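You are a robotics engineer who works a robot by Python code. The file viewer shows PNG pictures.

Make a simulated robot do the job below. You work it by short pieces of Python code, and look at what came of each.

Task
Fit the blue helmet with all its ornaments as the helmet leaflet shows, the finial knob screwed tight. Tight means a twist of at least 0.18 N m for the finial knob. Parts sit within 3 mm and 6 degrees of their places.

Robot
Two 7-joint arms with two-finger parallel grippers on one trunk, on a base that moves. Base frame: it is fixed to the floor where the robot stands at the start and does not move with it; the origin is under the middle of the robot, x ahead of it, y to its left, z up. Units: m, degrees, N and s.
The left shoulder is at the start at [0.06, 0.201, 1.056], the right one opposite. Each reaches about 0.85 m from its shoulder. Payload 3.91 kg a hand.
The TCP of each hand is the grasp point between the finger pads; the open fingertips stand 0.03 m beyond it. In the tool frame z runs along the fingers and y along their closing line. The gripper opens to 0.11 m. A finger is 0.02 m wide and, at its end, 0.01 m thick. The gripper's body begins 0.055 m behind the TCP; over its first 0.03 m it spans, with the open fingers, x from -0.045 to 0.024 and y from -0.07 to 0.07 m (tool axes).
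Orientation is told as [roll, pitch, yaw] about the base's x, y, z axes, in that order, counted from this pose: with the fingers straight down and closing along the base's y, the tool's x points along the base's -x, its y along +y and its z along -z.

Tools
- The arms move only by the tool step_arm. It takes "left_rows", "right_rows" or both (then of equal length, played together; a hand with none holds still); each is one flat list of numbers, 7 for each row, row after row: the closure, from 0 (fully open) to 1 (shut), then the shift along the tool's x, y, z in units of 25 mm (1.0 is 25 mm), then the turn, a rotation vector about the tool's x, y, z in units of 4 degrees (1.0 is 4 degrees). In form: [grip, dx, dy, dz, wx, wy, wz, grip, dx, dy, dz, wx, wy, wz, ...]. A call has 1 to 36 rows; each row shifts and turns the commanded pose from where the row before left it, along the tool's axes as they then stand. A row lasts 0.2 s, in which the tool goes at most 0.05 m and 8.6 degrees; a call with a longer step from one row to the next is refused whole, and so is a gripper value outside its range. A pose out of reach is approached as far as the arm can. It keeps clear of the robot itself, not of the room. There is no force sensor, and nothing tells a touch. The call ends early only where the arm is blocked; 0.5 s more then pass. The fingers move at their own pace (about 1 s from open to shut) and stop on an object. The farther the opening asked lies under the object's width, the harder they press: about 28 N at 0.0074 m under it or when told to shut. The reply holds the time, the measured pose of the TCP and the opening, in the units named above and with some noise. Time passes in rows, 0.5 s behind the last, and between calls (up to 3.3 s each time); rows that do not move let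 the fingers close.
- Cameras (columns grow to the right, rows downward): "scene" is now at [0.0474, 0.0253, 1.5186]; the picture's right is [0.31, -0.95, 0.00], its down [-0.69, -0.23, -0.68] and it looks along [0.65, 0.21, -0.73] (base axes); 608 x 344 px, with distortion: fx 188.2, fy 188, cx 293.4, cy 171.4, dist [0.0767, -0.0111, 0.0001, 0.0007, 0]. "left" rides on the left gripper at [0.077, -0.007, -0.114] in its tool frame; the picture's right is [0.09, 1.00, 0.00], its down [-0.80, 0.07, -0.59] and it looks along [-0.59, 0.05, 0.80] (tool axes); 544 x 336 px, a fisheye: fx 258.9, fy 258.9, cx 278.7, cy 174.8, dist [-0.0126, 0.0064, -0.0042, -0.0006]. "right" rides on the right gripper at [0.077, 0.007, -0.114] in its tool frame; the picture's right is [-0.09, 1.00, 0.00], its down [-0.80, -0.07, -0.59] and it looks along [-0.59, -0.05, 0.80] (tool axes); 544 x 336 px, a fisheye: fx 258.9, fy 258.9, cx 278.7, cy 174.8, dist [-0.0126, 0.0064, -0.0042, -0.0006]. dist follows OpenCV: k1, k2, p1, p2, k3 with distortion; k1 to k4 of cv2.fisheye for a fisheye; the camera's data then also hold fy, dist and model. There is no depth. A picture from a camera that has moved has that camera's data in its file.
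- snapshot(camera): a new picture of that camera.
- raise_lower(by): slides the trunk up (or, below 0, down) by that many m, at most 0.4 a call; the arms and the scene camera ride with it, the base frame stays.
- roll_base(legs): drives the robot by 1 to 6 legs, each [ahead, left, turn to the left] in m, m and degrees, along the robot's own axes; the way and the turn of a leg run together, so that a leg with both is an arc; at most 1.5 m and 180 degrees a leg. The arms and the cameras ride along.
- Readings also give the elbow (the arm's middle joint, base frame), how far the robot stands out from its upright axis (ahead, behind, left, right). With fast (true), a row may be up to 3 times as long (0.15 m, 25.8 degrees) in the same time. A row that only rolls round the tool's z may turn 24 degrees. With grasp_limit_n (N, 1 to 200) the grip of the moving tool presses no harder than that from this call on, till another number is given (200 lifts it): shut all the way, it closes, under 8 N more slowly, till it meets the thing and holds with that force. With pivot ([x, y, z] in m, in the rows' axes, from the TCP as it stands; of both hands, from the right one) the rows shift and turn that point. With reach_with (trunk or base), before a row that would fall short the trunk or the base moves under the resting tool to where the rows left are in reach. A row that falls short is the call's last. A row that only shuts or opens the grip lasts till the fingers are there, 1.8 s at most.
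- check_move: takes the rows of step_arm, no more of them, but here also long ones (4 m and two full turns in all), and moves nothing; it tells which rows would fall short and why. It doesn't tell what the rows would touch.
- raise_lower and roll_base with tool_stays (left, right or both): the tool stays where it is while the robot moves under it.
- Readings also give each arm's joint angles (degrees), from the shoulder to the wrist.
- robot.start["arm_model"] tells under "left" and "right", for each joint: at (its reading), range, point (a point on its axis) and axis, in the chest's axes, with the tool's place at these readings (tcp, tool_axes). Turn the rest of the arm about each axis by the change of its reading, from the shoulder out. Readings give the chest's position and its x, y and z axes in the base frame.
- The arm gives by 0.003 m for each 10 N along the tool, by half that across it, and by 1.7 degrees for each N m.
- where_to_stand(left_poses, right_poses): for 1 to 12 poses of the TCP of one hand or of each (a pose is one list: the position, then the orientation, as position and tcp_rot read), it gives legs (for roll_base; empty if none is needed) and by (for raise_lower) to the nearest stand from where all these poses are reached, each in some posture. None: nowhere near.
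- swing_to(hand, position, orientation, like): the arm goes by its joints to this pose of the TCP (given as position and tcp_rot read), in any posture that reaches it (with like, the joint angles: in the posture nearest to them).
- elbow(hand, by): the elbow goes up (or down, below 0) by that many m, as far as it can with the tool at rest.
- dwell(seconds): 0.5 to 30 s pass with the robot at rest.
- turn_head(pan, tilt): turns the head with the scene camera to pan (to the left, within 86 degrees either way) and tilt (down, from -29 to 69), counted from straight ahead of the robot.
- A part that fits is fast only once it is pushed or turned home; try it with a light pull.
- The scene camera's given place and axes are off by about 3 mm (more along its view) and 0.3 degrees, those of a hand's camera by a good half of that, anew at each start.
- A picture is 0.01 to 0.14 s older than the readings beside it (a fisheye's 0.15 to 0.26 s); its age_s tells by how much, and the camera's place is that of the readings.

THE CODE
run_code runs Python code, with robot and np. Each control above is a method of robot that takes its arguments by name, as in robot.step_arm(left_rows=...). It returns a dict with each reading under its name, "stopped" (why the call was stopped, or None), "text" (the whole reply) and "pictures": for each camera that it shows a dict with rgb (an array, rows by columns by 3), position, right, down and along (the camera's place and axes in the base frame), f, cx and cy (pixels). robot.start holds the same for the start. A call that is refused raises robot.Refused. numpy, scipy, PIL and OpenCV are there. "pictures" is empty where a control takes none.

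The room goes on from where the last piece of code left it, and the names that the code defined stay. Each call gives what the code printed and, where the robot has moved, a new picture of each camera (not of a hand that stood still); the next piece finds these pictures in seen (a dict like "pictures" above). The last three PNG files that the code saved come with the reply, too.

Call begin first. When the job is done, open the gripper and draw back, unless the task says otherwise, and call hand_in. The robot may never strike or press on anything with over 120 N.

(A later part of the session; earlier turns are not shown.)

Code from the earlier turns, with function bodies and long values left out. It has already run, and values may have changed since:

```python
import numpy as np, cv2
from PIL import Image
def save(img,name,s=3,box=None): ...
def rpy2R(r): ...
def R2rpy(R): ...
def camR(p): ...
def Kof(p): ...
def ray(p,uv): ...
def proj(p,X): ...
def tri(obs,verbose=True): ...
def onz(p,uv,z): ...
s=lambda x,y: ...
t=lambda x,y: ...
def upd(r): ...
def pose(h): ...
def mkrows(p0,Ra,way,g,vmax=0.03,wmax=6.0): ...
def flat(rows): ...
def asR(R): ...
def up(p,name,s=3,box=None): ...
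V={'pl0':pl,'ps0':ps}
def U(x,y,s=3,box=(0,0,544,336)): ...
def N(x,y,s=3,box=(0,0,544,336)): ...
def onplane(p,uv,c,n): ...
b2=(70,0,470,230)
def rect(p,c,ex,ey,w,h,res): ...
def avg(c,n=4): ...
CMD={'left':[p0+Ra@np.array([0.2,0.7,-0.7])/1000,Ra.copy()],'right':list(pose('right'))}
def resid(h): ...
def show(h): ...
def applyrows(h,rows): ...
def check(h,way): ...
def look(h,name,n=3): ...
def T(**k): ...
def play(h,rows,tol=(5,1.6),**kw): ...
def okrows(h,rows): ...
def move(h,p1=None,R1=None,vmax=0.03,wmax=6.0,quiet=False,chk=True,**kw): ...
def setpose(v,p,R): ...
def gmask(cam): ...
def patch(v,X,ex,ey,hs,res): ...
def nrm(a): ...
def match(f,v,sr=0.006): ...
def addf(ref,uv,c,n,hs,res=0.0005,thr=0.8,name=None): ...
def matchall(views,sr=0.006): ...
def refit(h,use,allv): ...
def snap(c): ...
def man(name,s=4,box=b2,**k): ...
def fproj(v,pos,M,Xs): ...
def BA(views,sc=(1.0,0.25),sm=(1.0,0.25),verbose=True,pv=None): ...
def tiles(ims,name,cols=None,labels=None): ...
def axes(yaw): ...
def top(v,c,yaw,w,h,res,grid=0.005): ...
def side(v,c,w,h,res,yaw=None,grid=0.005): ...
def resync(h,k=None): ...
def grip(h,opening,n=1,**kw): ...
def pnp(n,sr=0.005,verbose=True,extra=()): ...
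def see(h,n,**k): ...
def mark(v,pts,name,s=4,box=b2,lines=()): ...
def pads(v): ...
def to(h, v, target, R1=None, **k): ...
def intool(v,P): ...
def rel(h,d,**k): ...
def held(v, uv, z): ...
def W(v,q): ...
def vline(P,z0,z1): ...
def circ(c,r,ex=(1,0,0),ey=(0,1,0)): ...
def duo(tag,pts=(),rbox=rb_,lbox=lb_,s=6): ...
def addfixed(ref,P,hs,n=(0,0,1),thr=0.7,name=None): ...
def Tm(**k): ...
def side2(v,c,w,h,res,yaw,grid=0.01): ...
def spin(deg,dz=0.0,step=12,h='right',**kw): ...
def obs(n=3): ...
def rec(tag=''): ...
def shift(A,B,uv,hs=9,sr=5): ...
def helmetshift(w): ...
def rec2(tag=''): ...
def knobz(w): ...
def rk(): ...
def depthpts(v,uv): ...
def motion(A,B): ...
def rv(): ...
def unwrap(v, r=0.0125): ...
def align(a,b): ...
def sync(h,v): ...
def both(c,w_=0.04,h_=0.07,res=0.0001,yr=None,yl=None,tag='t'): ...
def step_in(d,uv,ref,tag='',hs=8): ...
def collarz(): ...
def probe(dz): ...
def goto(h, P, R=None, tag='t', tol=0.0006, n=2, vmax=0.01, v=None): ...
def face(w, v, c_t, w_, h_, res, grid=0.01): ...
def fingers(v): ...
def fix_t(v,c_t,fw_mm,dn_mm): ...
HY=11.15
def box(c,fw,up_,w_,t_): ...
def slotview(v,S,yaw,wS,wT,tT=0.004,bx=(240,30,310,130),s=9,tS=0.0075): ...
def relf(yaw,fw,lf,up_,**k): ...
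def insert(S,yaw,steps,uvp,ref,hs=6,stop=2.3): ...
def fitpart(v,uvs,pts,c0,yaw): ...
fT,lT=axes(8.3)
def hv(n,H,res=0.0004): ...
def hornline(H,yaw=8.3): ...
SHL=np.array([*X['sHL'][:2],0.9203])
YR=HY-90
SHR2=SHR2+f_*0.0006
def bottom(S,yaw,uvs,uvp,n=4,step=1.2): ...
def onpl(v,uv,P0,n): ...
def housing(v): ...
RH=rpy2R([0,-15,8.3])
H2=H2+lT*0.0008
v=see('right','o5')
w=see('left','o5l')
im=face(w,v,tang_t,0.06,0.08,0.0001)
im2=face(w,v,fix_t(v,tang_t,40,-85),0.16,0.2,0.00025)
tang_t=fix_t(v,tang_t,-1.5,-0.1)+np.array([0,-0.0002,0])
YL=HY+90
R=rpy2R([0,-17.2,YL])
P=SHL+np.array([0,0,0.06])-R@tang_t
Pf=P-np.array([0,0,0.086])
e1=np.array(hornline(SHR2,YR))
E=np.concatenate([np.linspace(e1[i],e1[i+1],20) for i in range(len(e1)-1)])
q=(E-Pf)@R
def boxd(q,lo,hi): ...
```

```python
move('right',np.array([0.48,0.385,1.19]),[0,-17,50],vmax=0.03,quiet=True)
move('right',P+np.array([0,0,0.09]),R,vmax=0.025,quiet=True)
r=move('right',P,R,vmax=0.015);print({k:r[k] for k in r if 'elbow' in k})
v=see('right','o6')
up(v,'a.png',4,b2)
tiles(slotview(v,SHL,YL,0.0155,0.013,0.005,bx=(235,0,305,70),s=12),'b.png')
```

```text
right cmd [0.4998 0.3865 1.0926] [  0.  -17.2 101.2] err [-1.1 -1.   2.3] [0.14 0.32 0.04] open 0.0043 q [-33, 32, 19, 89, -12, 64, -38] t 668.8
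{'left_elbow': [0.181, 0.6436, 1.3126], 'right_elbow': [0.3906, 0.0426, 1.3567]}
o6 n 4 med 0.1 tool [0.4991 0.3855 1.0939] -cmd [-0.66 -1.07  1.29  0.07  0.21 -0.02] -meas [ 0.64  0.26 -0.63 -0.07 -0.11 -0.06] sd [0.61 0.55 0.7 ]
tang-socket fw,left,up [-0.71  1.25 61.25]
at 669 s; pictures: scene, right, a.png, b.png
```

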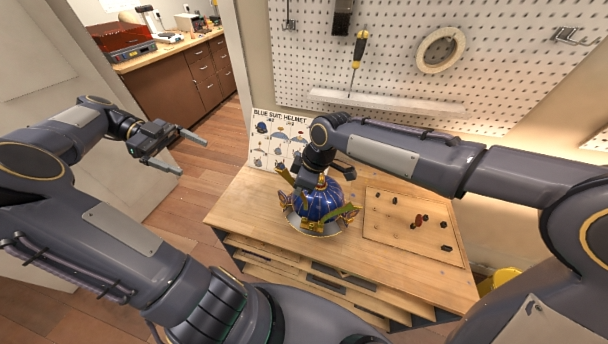

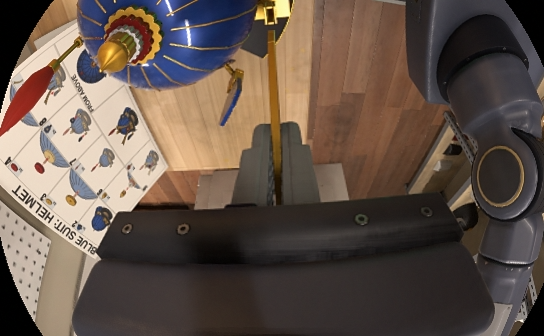

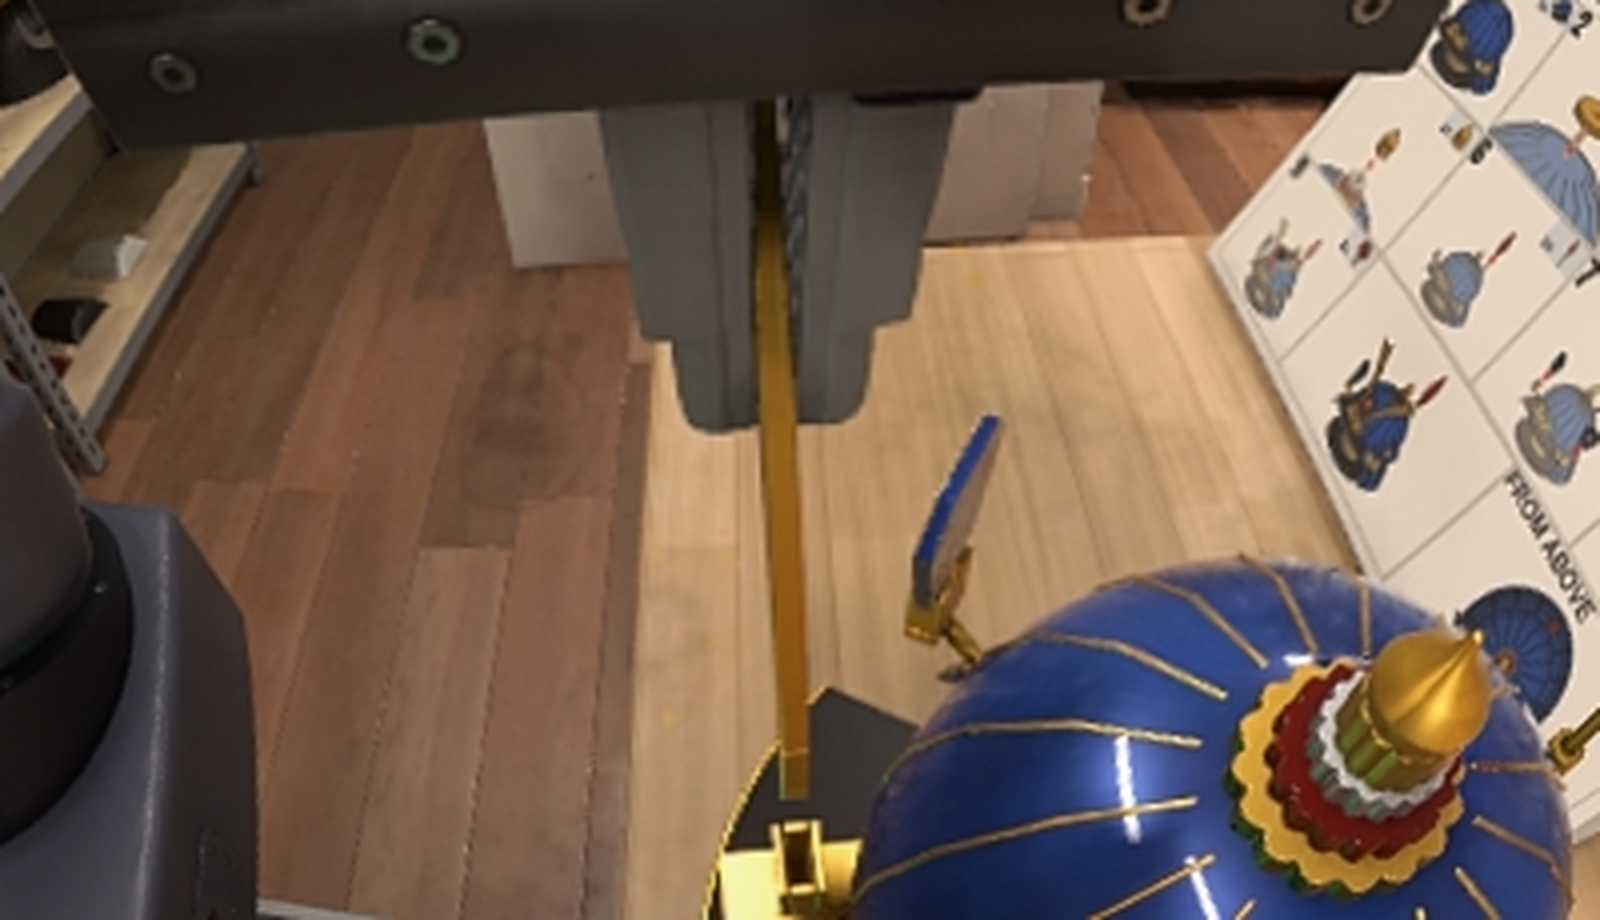

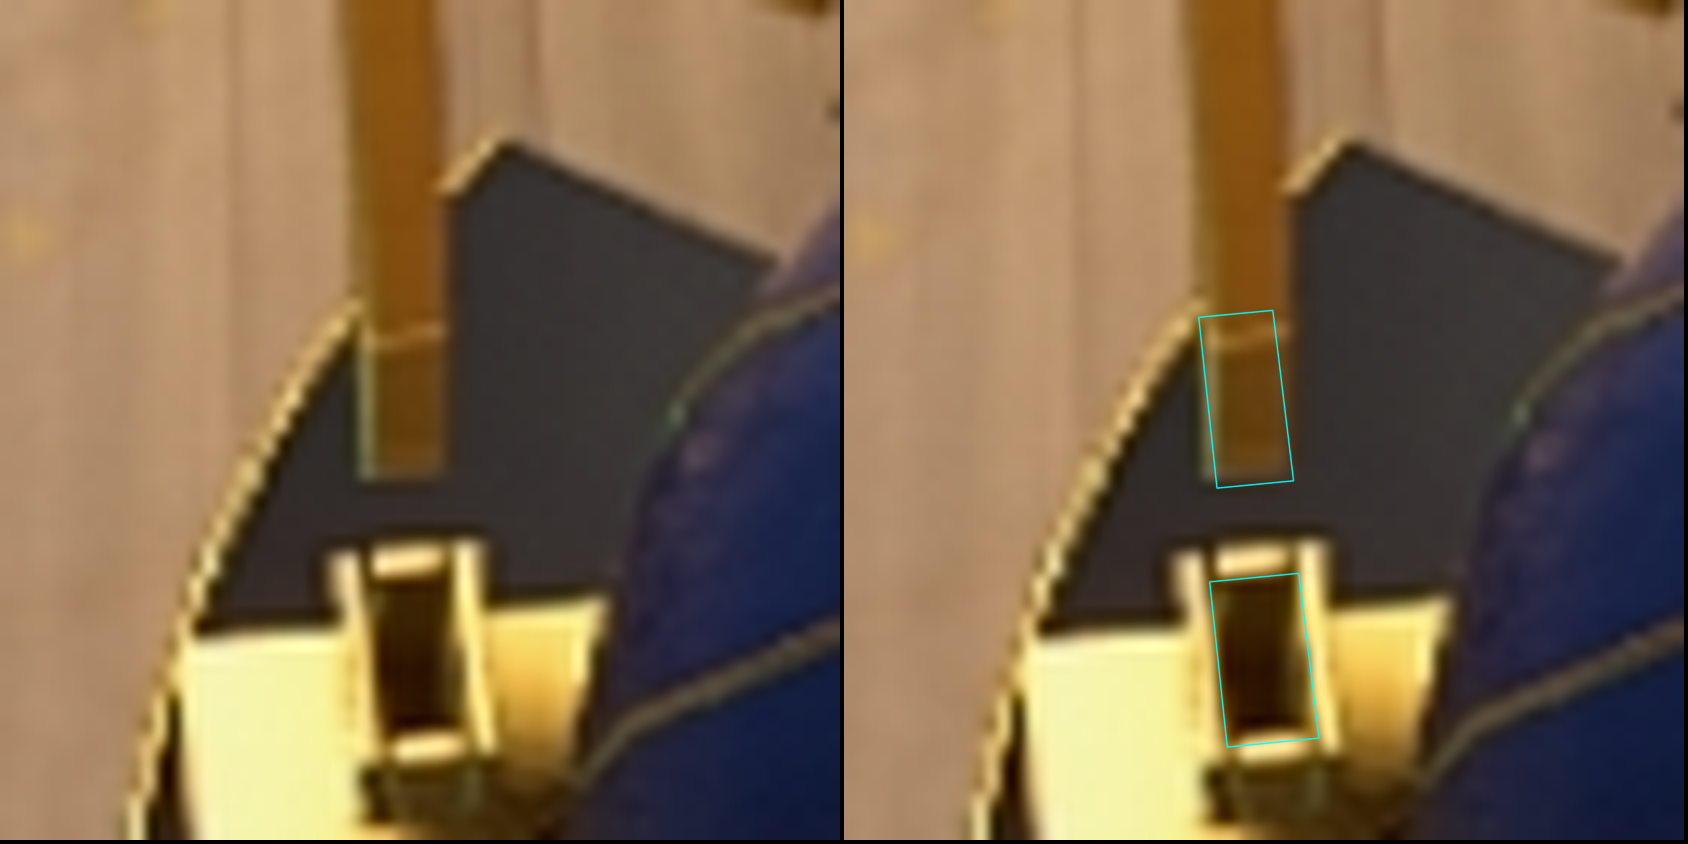

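```python
f_,l_=axes(YL)
tang_t=fix_t(v,tang_t,0.4,0)+np.array([0,0.0002,0])
SHL2=SHL+f_*0.0004
sync('right',v)
P=SHL2+np.array([0,0,0.014])-CMD['right'][1]@tang_t
v=goto('right',P,tag='o7',v=v,n=0)
tiles(slotview(v,SHL2,YL,0.0155,0.013,0.005,bx=(235,0,305,70),s=12),'b.png')
```

```text
o7 n 3 med 0.1 tool [0.5014 0.3865 1.047 ] -cmd [0.96 0.11 0.36 0.03 0.06 0.03] -meas [-0.42 -0.16 -0.22 -0.04 -0.04 -0.03] sd [0.57 0.49 0.5 ]
tang-socket fw,left,up [ 0.   -0.85 14.34]
at 671 s; pictures: scene, right, b.png
```

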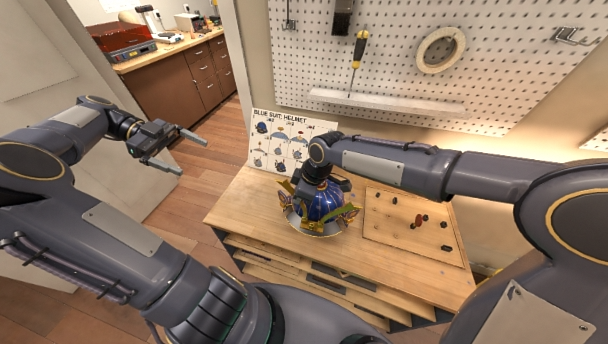

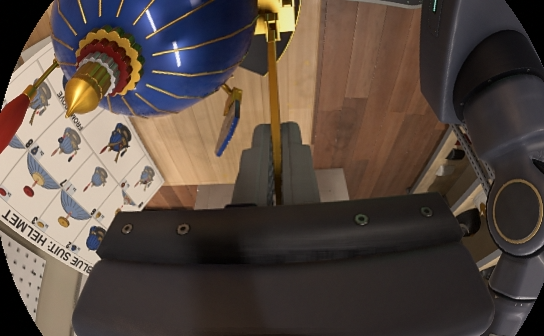

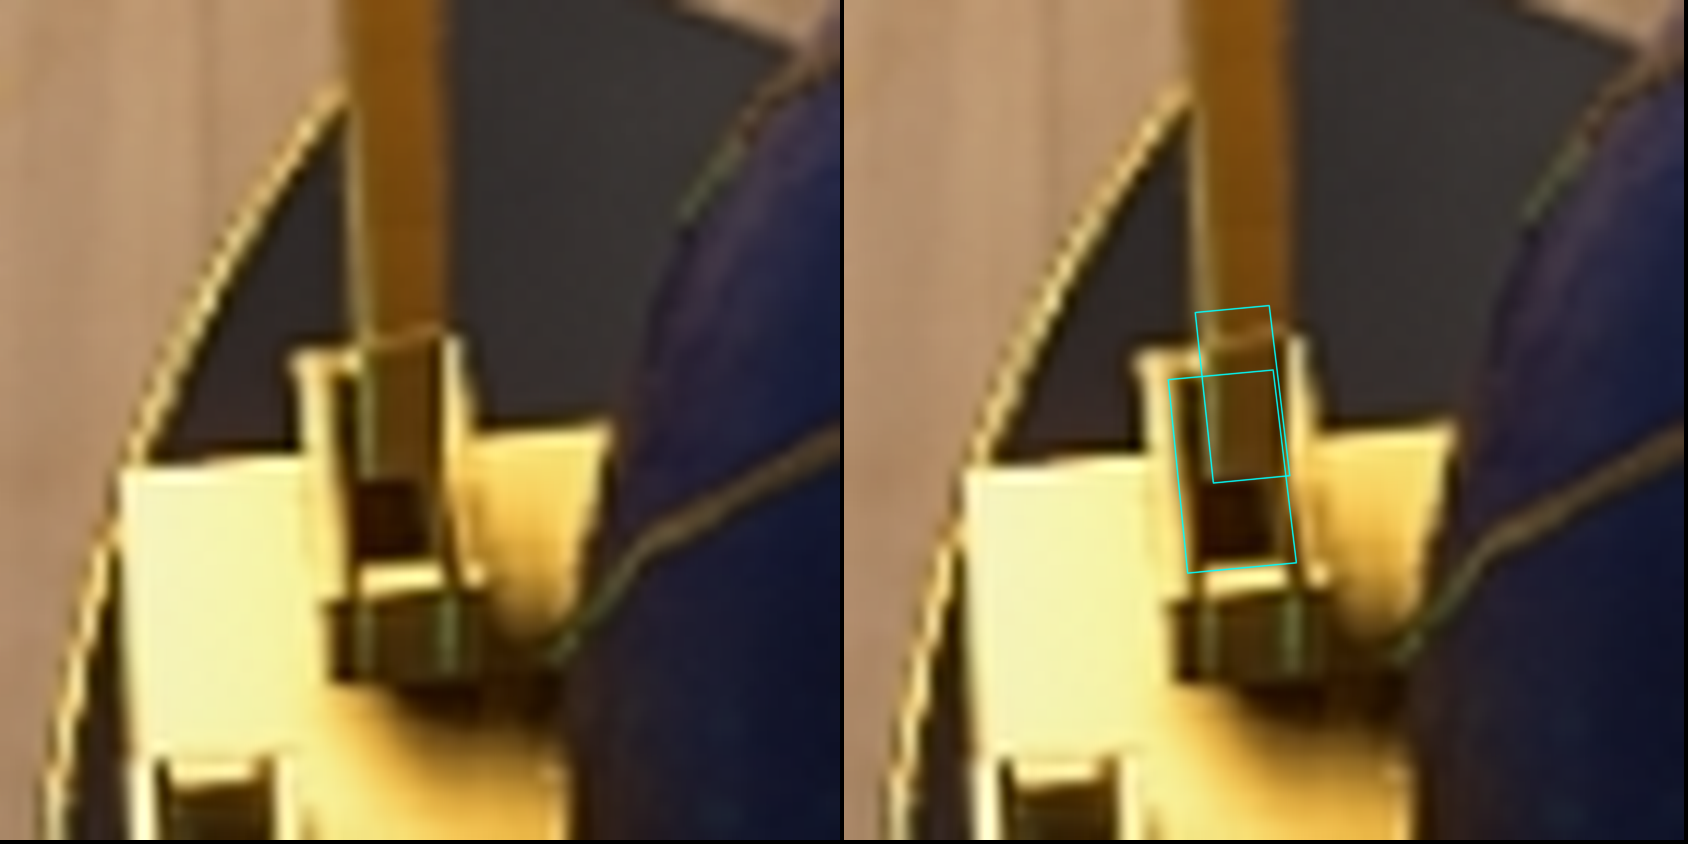

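```python
sync('right',v)
relf(YL,0.2,0.6,-11.8,vmax=0.005)
v=see('right','o8')
tiles(slotview(v,SHL2,YL,0.0155,0.013,0.005,bx=(235,0,305,70),s=12),'b.png')
sc=avg('scene',3);V['sco8']=sc
Image.fromarray(np.ascontiguousarray(mark(sc,[],None,10,(270,150,390,245))[::-1,::-1])).save('a.png')
```

```text
right cmd [0.5007 0.3866 1.0352] [  0.3 -17.4 101.1] err [-1.3  1.2 -0.3] [0.04 0.04 0.03] open 0.0043 q [-31, 36, 18, 95, -14, 54, -38] t 671.9
o8 n 3 med 0.1 tool [0.5003 0.3872 1.0354] -cmd [-0.5   0.54  0.2   0.03 -0.04 -0.01] -meas [ 0.85 -0.44  0.18 -0.01 -0.08 -0.04] sd [0.62 0.54 0.49]
tang-socket fw,left,up [0.87 0.04 2.73]
at 672 s; pictures: scene, right, b.png, a.png
```

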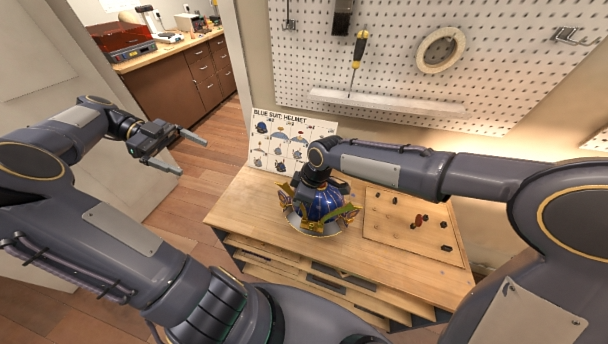

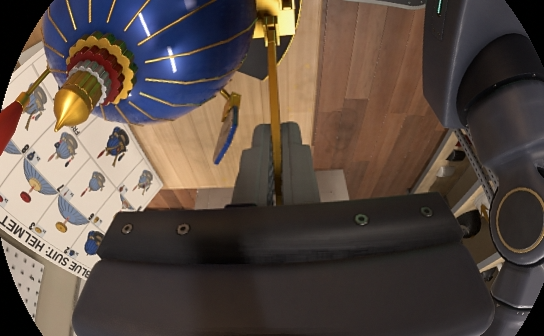

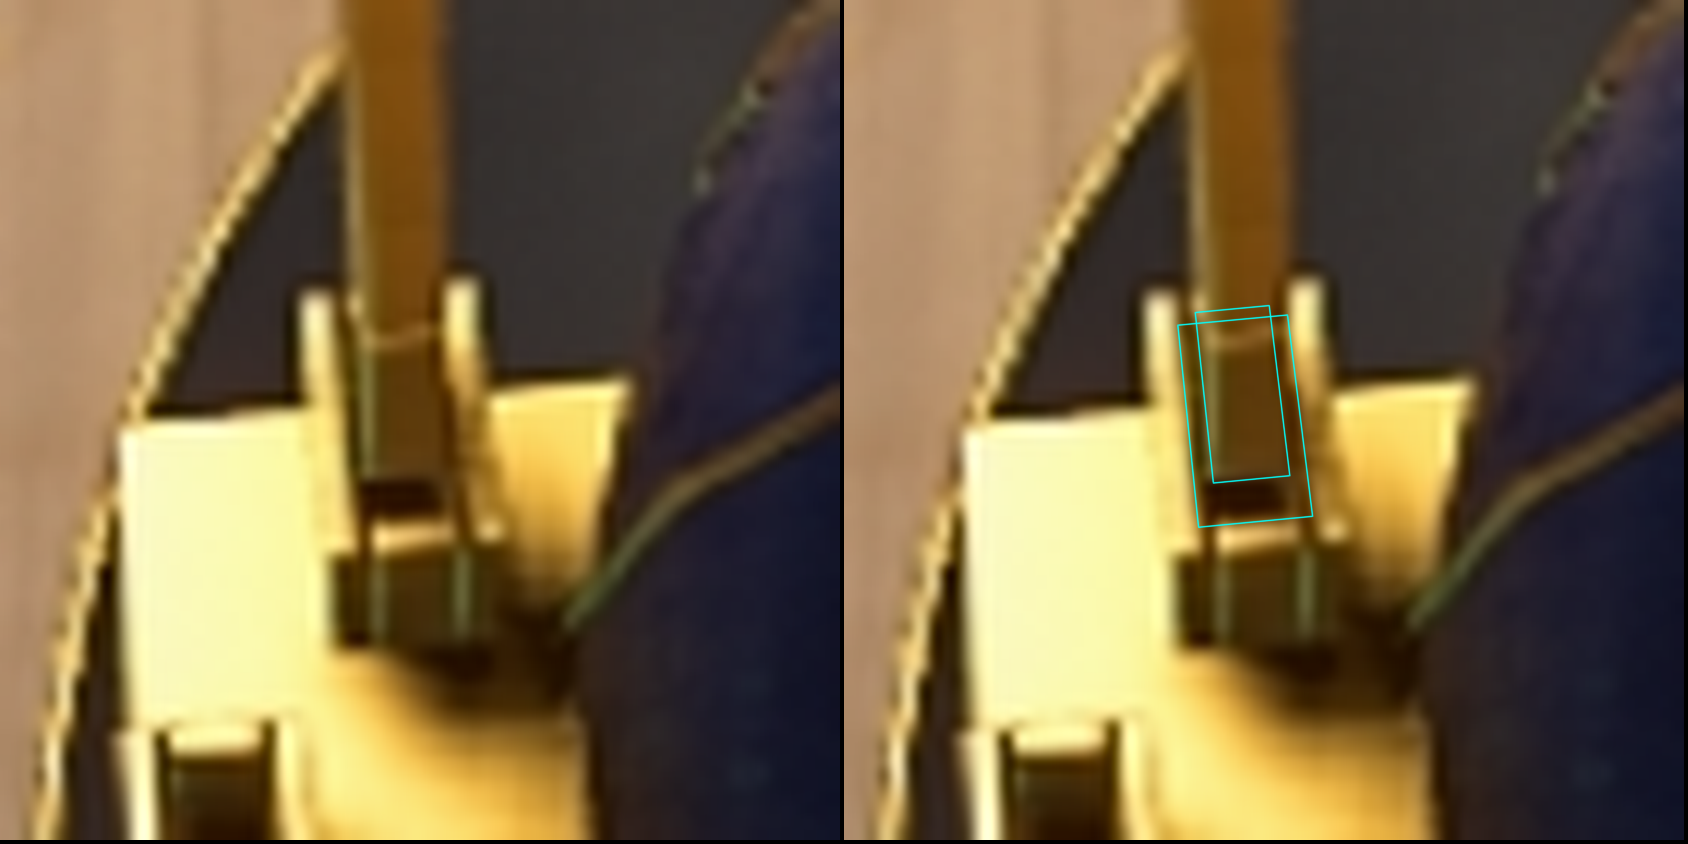

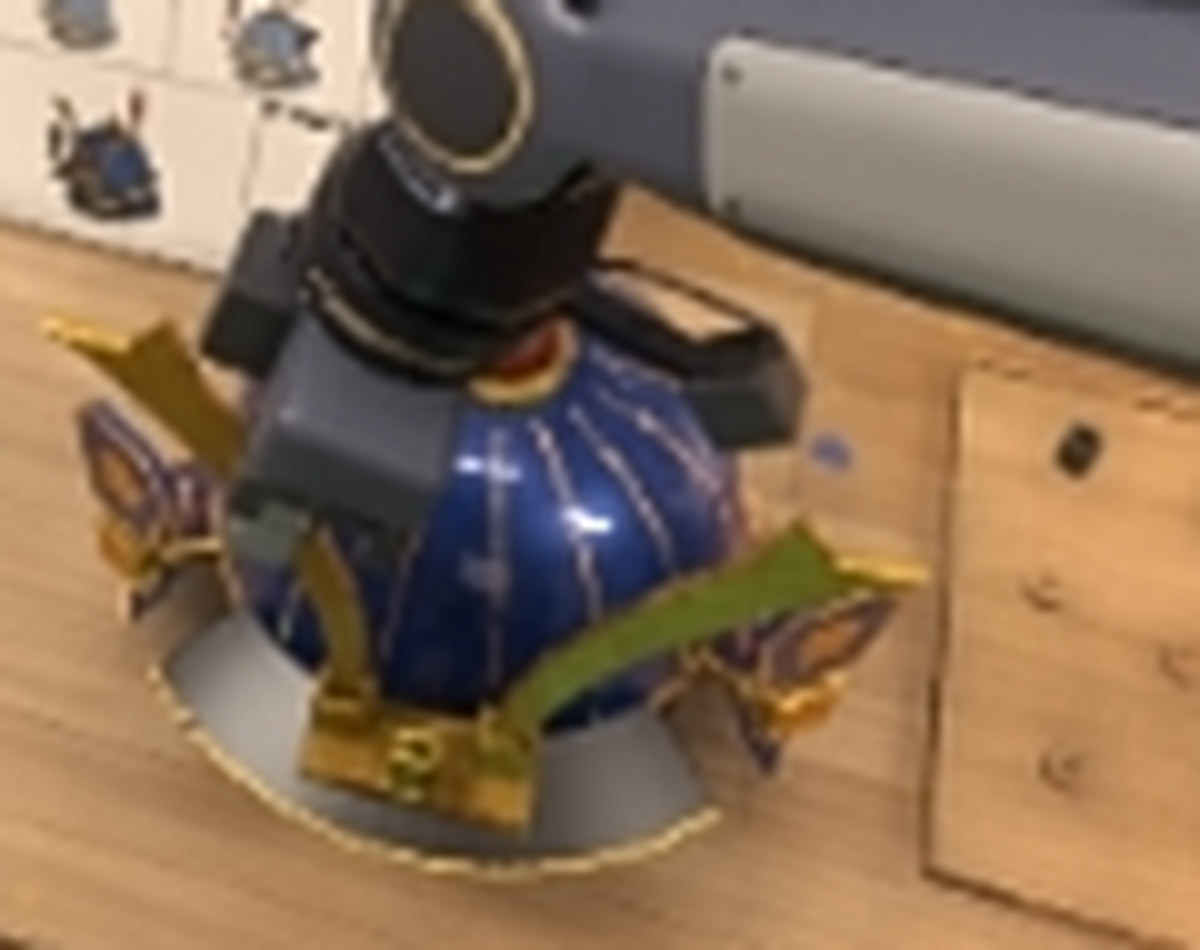

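```python
v=insert(SHL2,YL,[(-0.5,0,-1.0),(0,0,-4),(0,0,-7),(0,0,-6),(0,0,-4),(0,0,-2),(0,0,-1.5)],(271,42),V['o8'],hs=2)
tiles(slotview(v,SHL2,YL,0.0155,0.013,0.005,bx=(235,0,305,70),s=12),'b.png')
```

```text
depth -1.8 fw,left [-0.2  0.5] true-cmd [-0.8 -0.2  0.3] meas-cmd z 0.2 in-hand px [-0.14 -0.05]
depth 2.3 fw,left [-0.2  0.9] true-cmd [-1.1 -0.1  0.1] meas-cmd z 0.4 in-hand px [-0.14 -0.05]
depth 9.3 fw,left [ 0.9 -0.3] true-cmd [-0.2  0.7  0.2] meas-cmd z 0.5 in-hand px [-0.17 -0.05]
depth 16.0 fw,left [1.  0.4] true-cmd [-0.9  0.9 -0.4] meas-cmd z -0.9 in-hand px [-0.15 -0.08]
depth 19.3 fw,left [0.7 0.6] true-cmd [-1.4  0.3  0.2] meas-cmd z 0.0 in-hand px [-0.16 -0.06]
depth 21.5 fw,left [0.8 1.1] true-cmd [-2.   0.3  0. ] meas-cmd z -0.1 in-hand px [-0.09 -0.01]
depth 22.8 fw,left [0.5 0.3] true-cmd [-1.3  0.1  0.3] meas-cmd z 0.1 in-hand px [-0.06  0.06]
tang-socket fw,left,up [  0.52   0.35 -22.75]
at 681 s; pictures: scene, right, b.png
```

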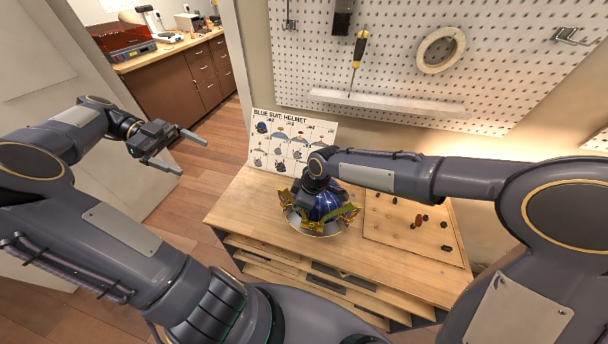

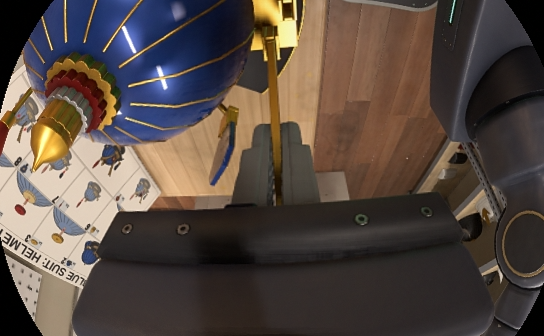

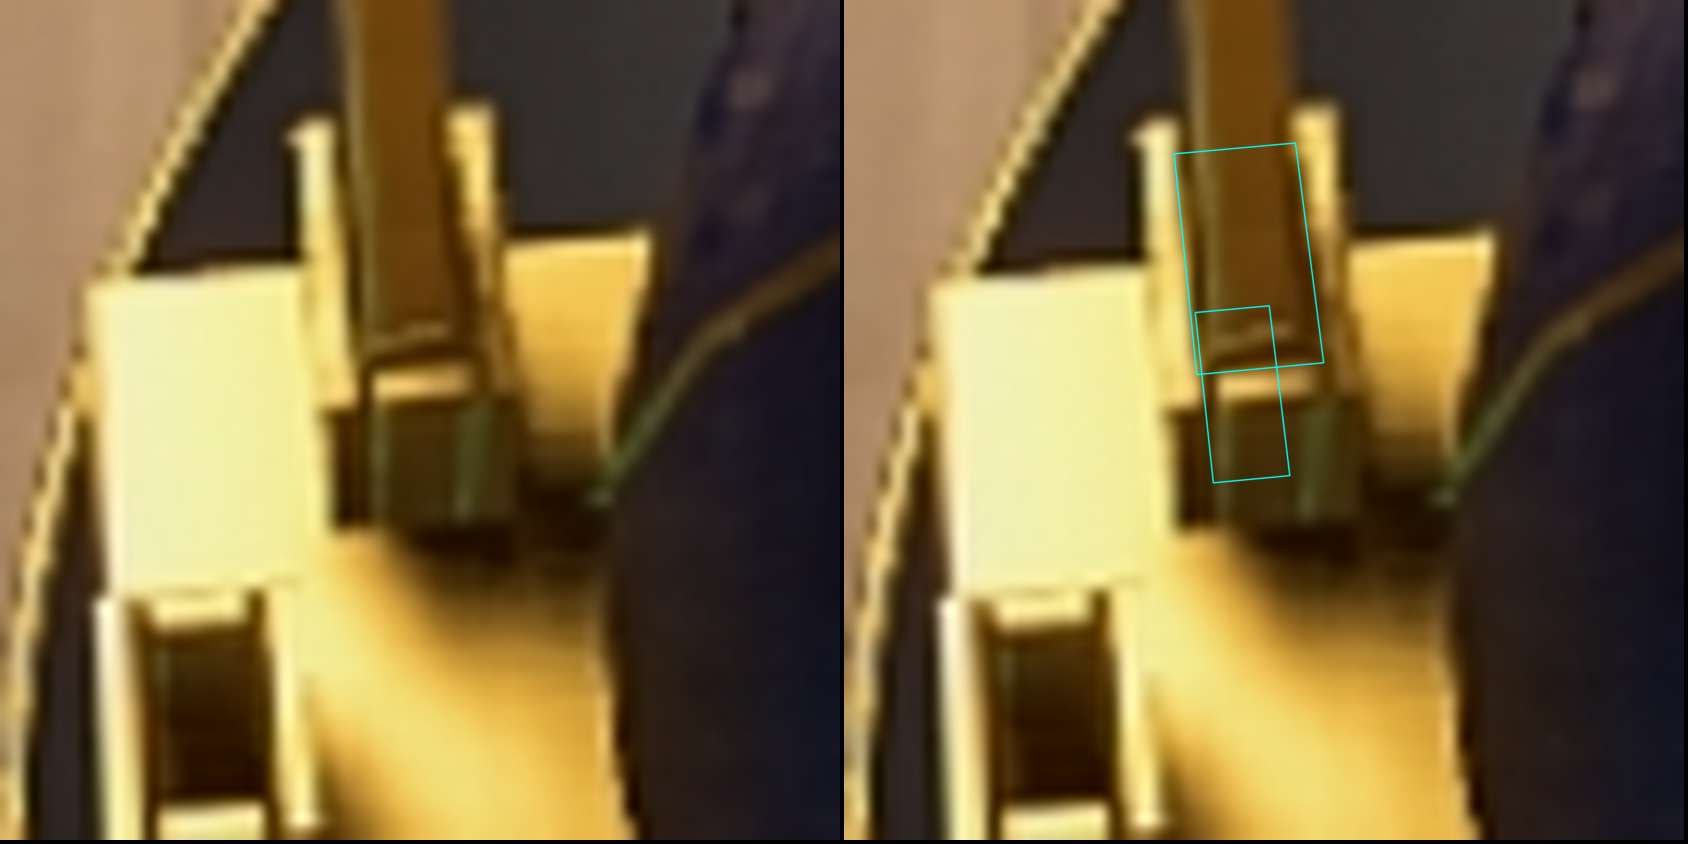

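```python
v=bottom(SHL2,YL,(278,56),(271,42))
sc=avg('scene',3)
tiles([slotview(v,SHL2,YL,0.0155,0.013,0.005,bx=(235,0,305,70),s=12)[0],mark(sc,[],None,9,(270,150,390,245))[::-1,::-1]],'b.png')
```

```text
depth 23.0 true-cmd [-1.2  0.1  1.2] meas z 1.3 socket px [-0.01  0.01] part px [0.1  0.03]
depth 23.2 true-cmd [-1.   0.3  2.3] meas z 2.5 socket px [ 0.13 -0.25] part px [ 0.03 -0.  ]
depth 22.6 true-cmd [-1.7  0.5  3.9] meas z 4.2 socket px [ 0.29 -0.55] part px [ 0.13 -0.04]
tang-socket fw,left,up [  0.61   1.2  -22.65]
at 684 s; pictures: scene
```

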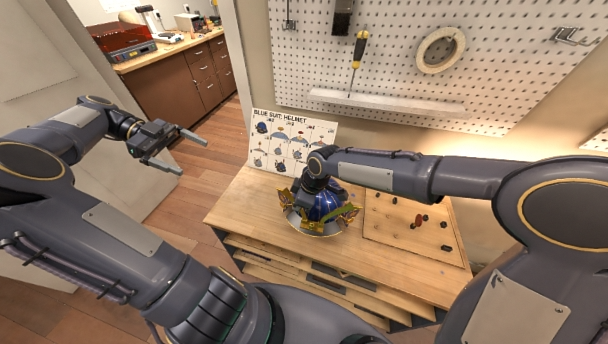

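```python
relf(YL,0,0,3.3,vmax=0.003,quiet=True,tol=(12,2))
V['o9a']=see('right','t',verbose=False)
grip('right',0.026,2)
v=see('right','o9')
relf(YL,-10,0,60,vmax=0.012)
relf(YL,-15,0,75,vmax=0.025)
v=see('right','o10')
tiles([mark(V[n],[],None,4,(220,0,330,210)) for n in ['o9a','o9','o10']],'b.png')
```

```text
right opening 0.0253
o9 n 2 med 0.11 tool [0.4988 0.3861 1.0101] -cmd [-2.05 -0.04  0.7   0.11 -0.08 -0.  ] -meas [ 0.4  -0.01 -0.52 -0.06  0.04  0.03] sd [0.62 0.51 0.57]
right cmd [0.5028 0.3763 1.0694] [  0.3 -17.4 101.1] err [-0.4 -0.3  0. ] [ 0.19 -0.22 -0.06] open 0.0253 q [-31, 32, 19, 93, -13, 59, -39] t 688.1
right cmd [0.5057 0.3616 1.1444] [  0.3 -17.4 101.1] err [-0.9  1.  -1.2] [ 0.19 -0.22 -0.06] open 0.0253 q [-31, 28, 20, 85, -11, 72, -40] t 689.5
o10 n 4 med 0.09 tool [0.505  0.3625 1.1436] -cmd [-0.68  0.86 -0.82  0.16 -0.11  0.05] -meas [ 0.2  -0.04  0.76 -0.01  0.02  0.08] sd [0.53 0.53 0.67]
at 690 s; pictures: scene, right, b.png
```

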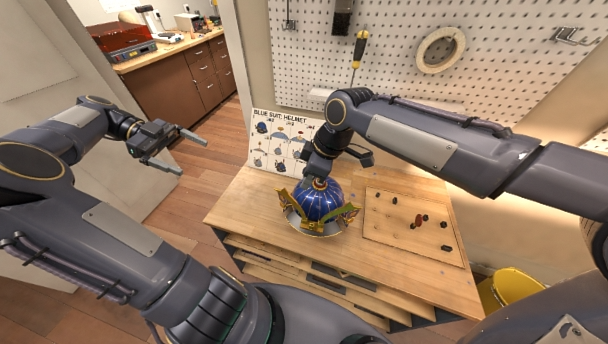

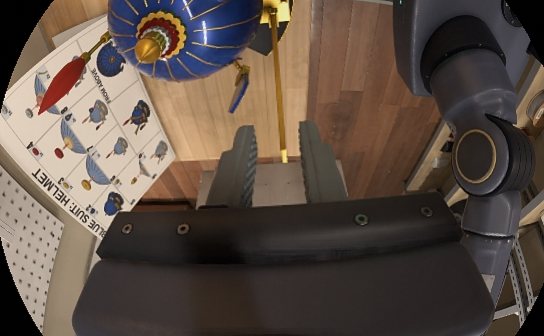

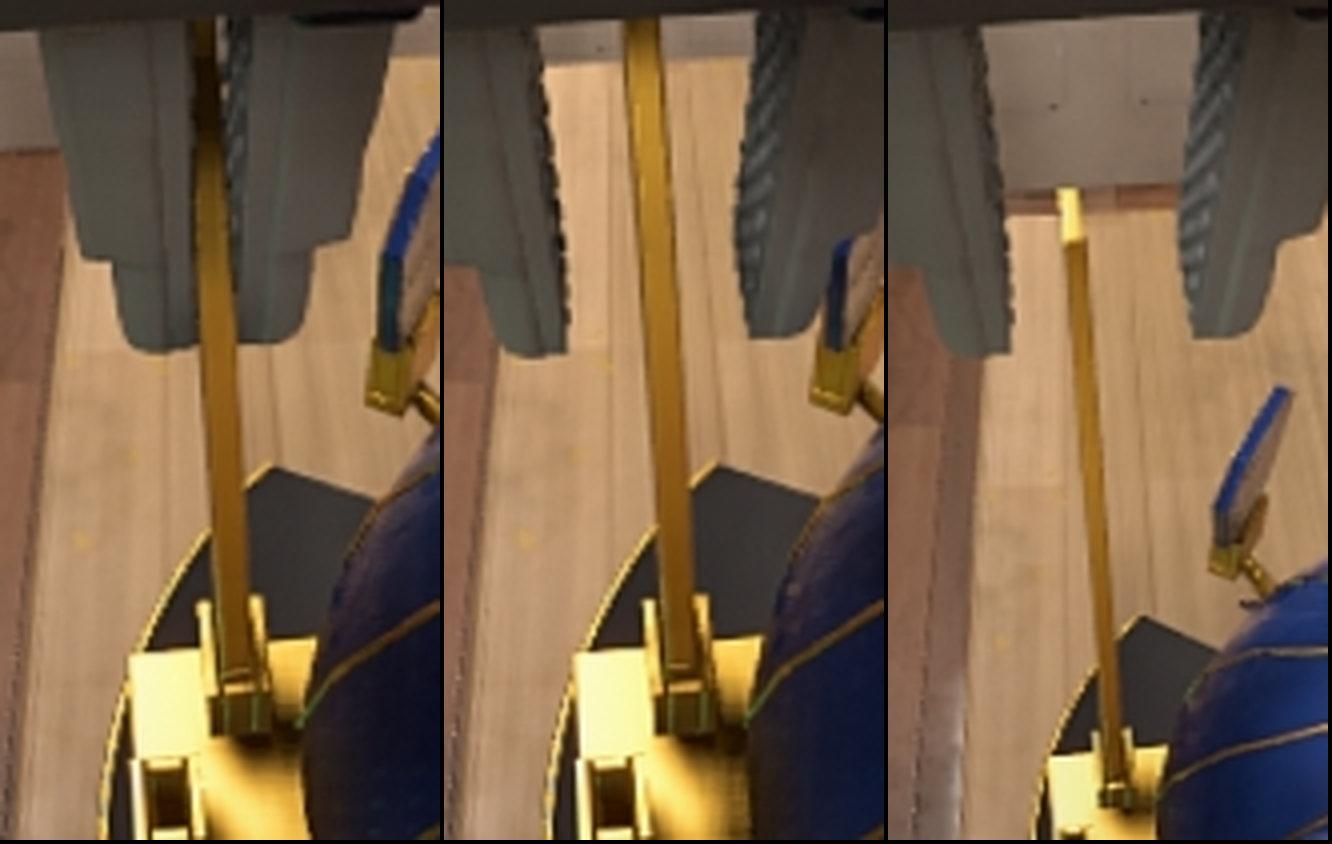

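```python
RC=rpy2R([0,-6,8.3])
HC=np.array([0.7337,-0.008,0.8077]);DC=np.array([0.7336,-0.0087,0.846])
GC=DC+np.array([0,0,0.002])-RC[:,2]*0.03
pre=GC-RC[:,2]*0.07
move('right',np.array([0.51,0.35,1.18]),[0,-15,95],vmax=0.03,quiet=True)
move('right',np.array([0.66,0.05,1.16]),RC,vmax=0.035,quiet=True)
move('right',pre+np.array([0,0,0.05]),RC,vmax=0.03,quiet=True)
move('right',pre,RC,vmax=0.02)
v=see('right','c0')
def circ(C,f_,r=0.025): return [C+f_*r*np.cos(a)+np.array([0,0,r*np.sin(a)]) for a in np.linspace(0,2*np.pi,40)]
mark(v,[HC],'b.png',7,(200,0,340,150),[circ(DC,fT)]);
```

```text
right cmd [ 0.7233 -0.0102  0.9475] [ 0.  -6.   8.3] err [-0.7  0.4 -0.3] [0.2  0.03 0.22] open 0.0253 q [2, 34, -10, 86, -16, 52, -2] t 697.6
c0 n 5 med 0.06 tool [ 0.7237 -0.0097  0.9468] -cmd [ 0.44  0.48 -0.65  0.14 -0.06  0.09] -meas [-0.1  -0.63  0.31 -0.07  0.01 -0.13] sd [0.43 0.51 0.53]
at 698 s; pictures: scene, right, b.png
```

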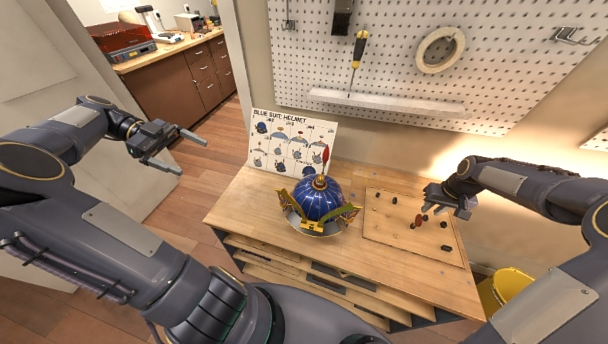

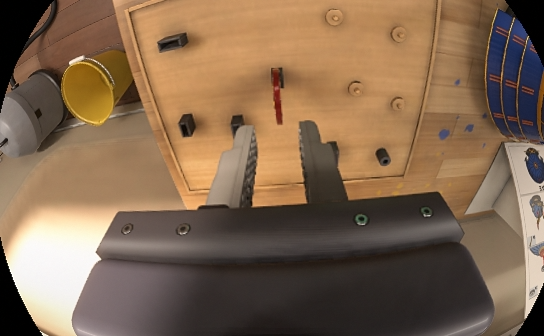

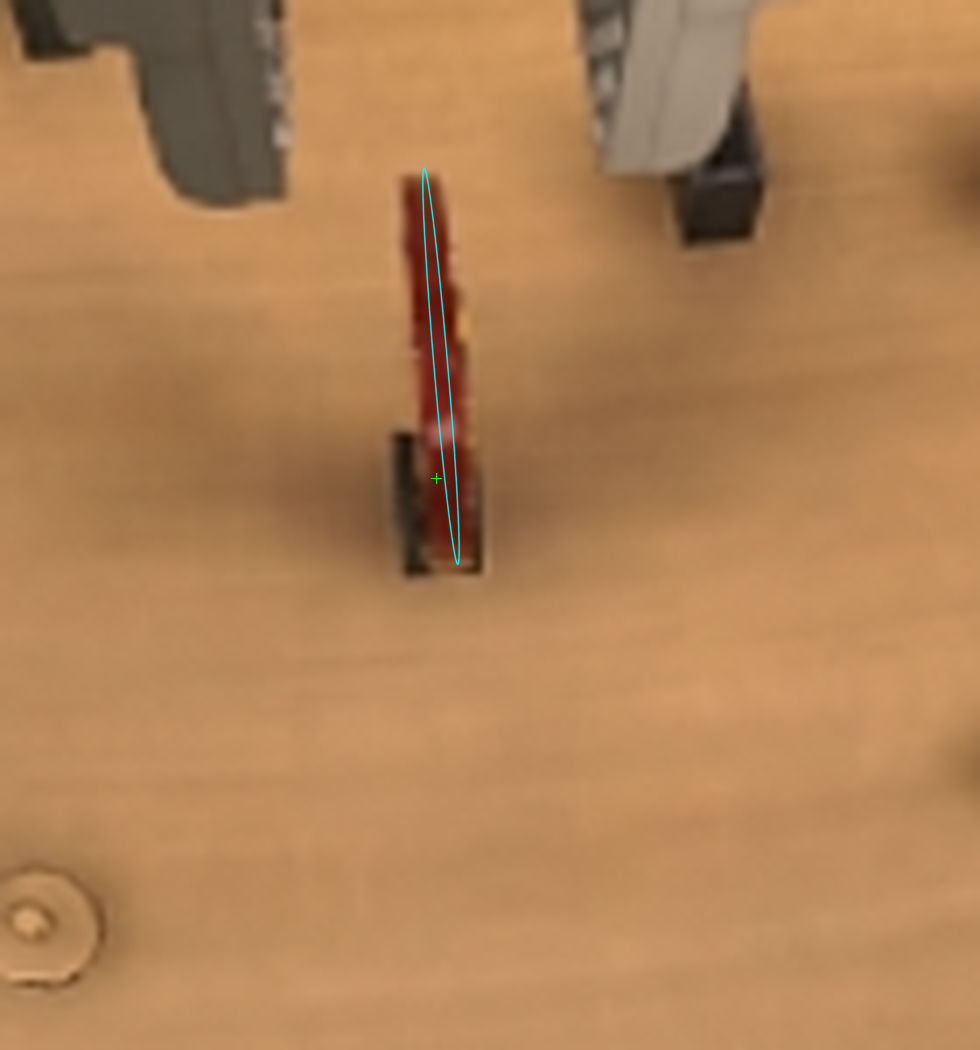

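```python
GC=DC+lT*0.0004-fT*0.0004+np.array([0,0,0.002])-RC[:,2]*0.03
v=goto('right',GC,tag='c1',v=v,n=1,vmax=0.012);print(intool(v,GC))
mark(v,[HC],'b.png',6,(200,30,340,210),[circ(DC,fT)]+pads(v));
```

```text
c1 n 5 med 0.06 tool [ 0.73   -0.0084  0.8782] -cmd [ 0.44  0.89 -0.24  0.13 -0.07  0.01] -meas [ 1.14 -1.2   0.14 -0.08  0.   -0.21] sd [0.52 0.62 0.48]
[ 0.09 -0.41  0.4 ]
at 700 s; pictures: scene, right, b.png
```

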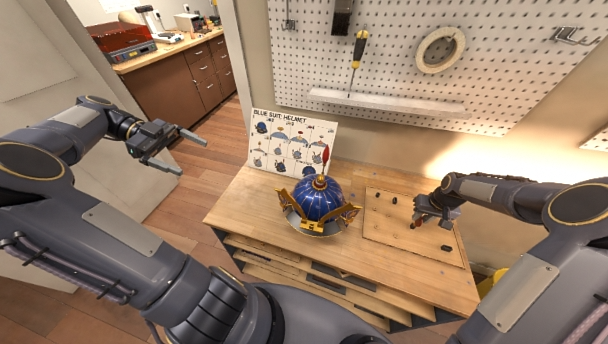

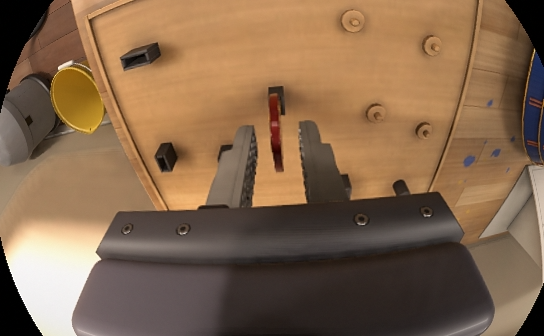

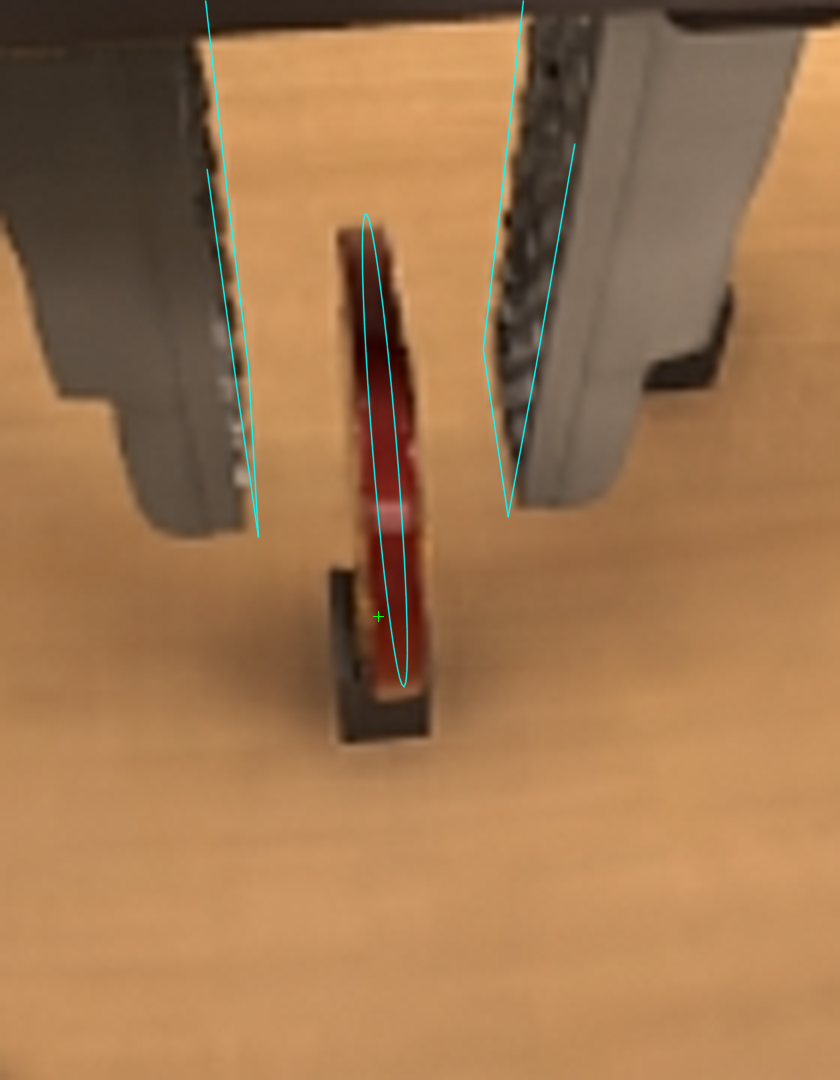

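```python
sync('right',v)
grip('right',0.009,1,grasp_limit_n=22)
grip('right',0.0,2,grasp_limit_n=22)
v=see('right','c2')
tang_t=v['tool'][1].T@(HC-np.array([0,0,0.020])-v['tool'][0]);print(tang_t)
for d in [5,8,12]:
    rel('right',[0,0,d],vmax=0.003,quiet=True)
    w=see('right','t',verbose=False)
    print(np.round((w['tool'][0]-CMD['right'][0])*1000,1),np.round((w['meas'][0]-CMD['right'][0])*1000,1))
rel('right',[0,0,40],vmax=0.012)
v=see('right','c3')
tiles([mark(V[n],[W(V[n],tang_t)],None,8,(240,50,310,180)) for n in ['c2','t','c3']],'b.png')
```

```text
right opening 0.0104
right opening 0.004
c2 n 5 med 0.1 tool [ 0.7307 -0.0085  0.8786] -cmd [ 0.65 -0.08  0.36 -0.11 -0.17  0.09] -meas [-0.41 -0.68 -1.   -0.02  0.06 -0.11] sd [0.43 0.51 0.55]
[6.84506733e-03 5.63190170e-05 9.06969121e-02]
[ 0.1 -0.4  0.5] [-1.3  0.   1.3]
[ 0.6  0.1 -0.4] [ 0.8  1.2 -0.5]
[-0.  -0.5 -0.3] [-1.4 -0.3 -0.5]
right cmd [ 0.73   -0.0084  0.9432] [ 0.1 -6.1  8.3] err [-0.   0.6 -0.1] [ 0.11 -0.2   0.11] open 0.004 q [2, 35, -10, 85, -16, 51, -2] t 707.9
c3 n 7 med 0.06 tool [ 0.7299 -0.0084  0.9426] -cmd [-0.13  0.01 -0.6   0.03 -0.13  0.08] -meas [-0.29 -0.6   0.04 -0.07  0.07 -0.04] sd [0.41 0.46 0.49]
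at 708 s; pictures: scene, right, b.png
```

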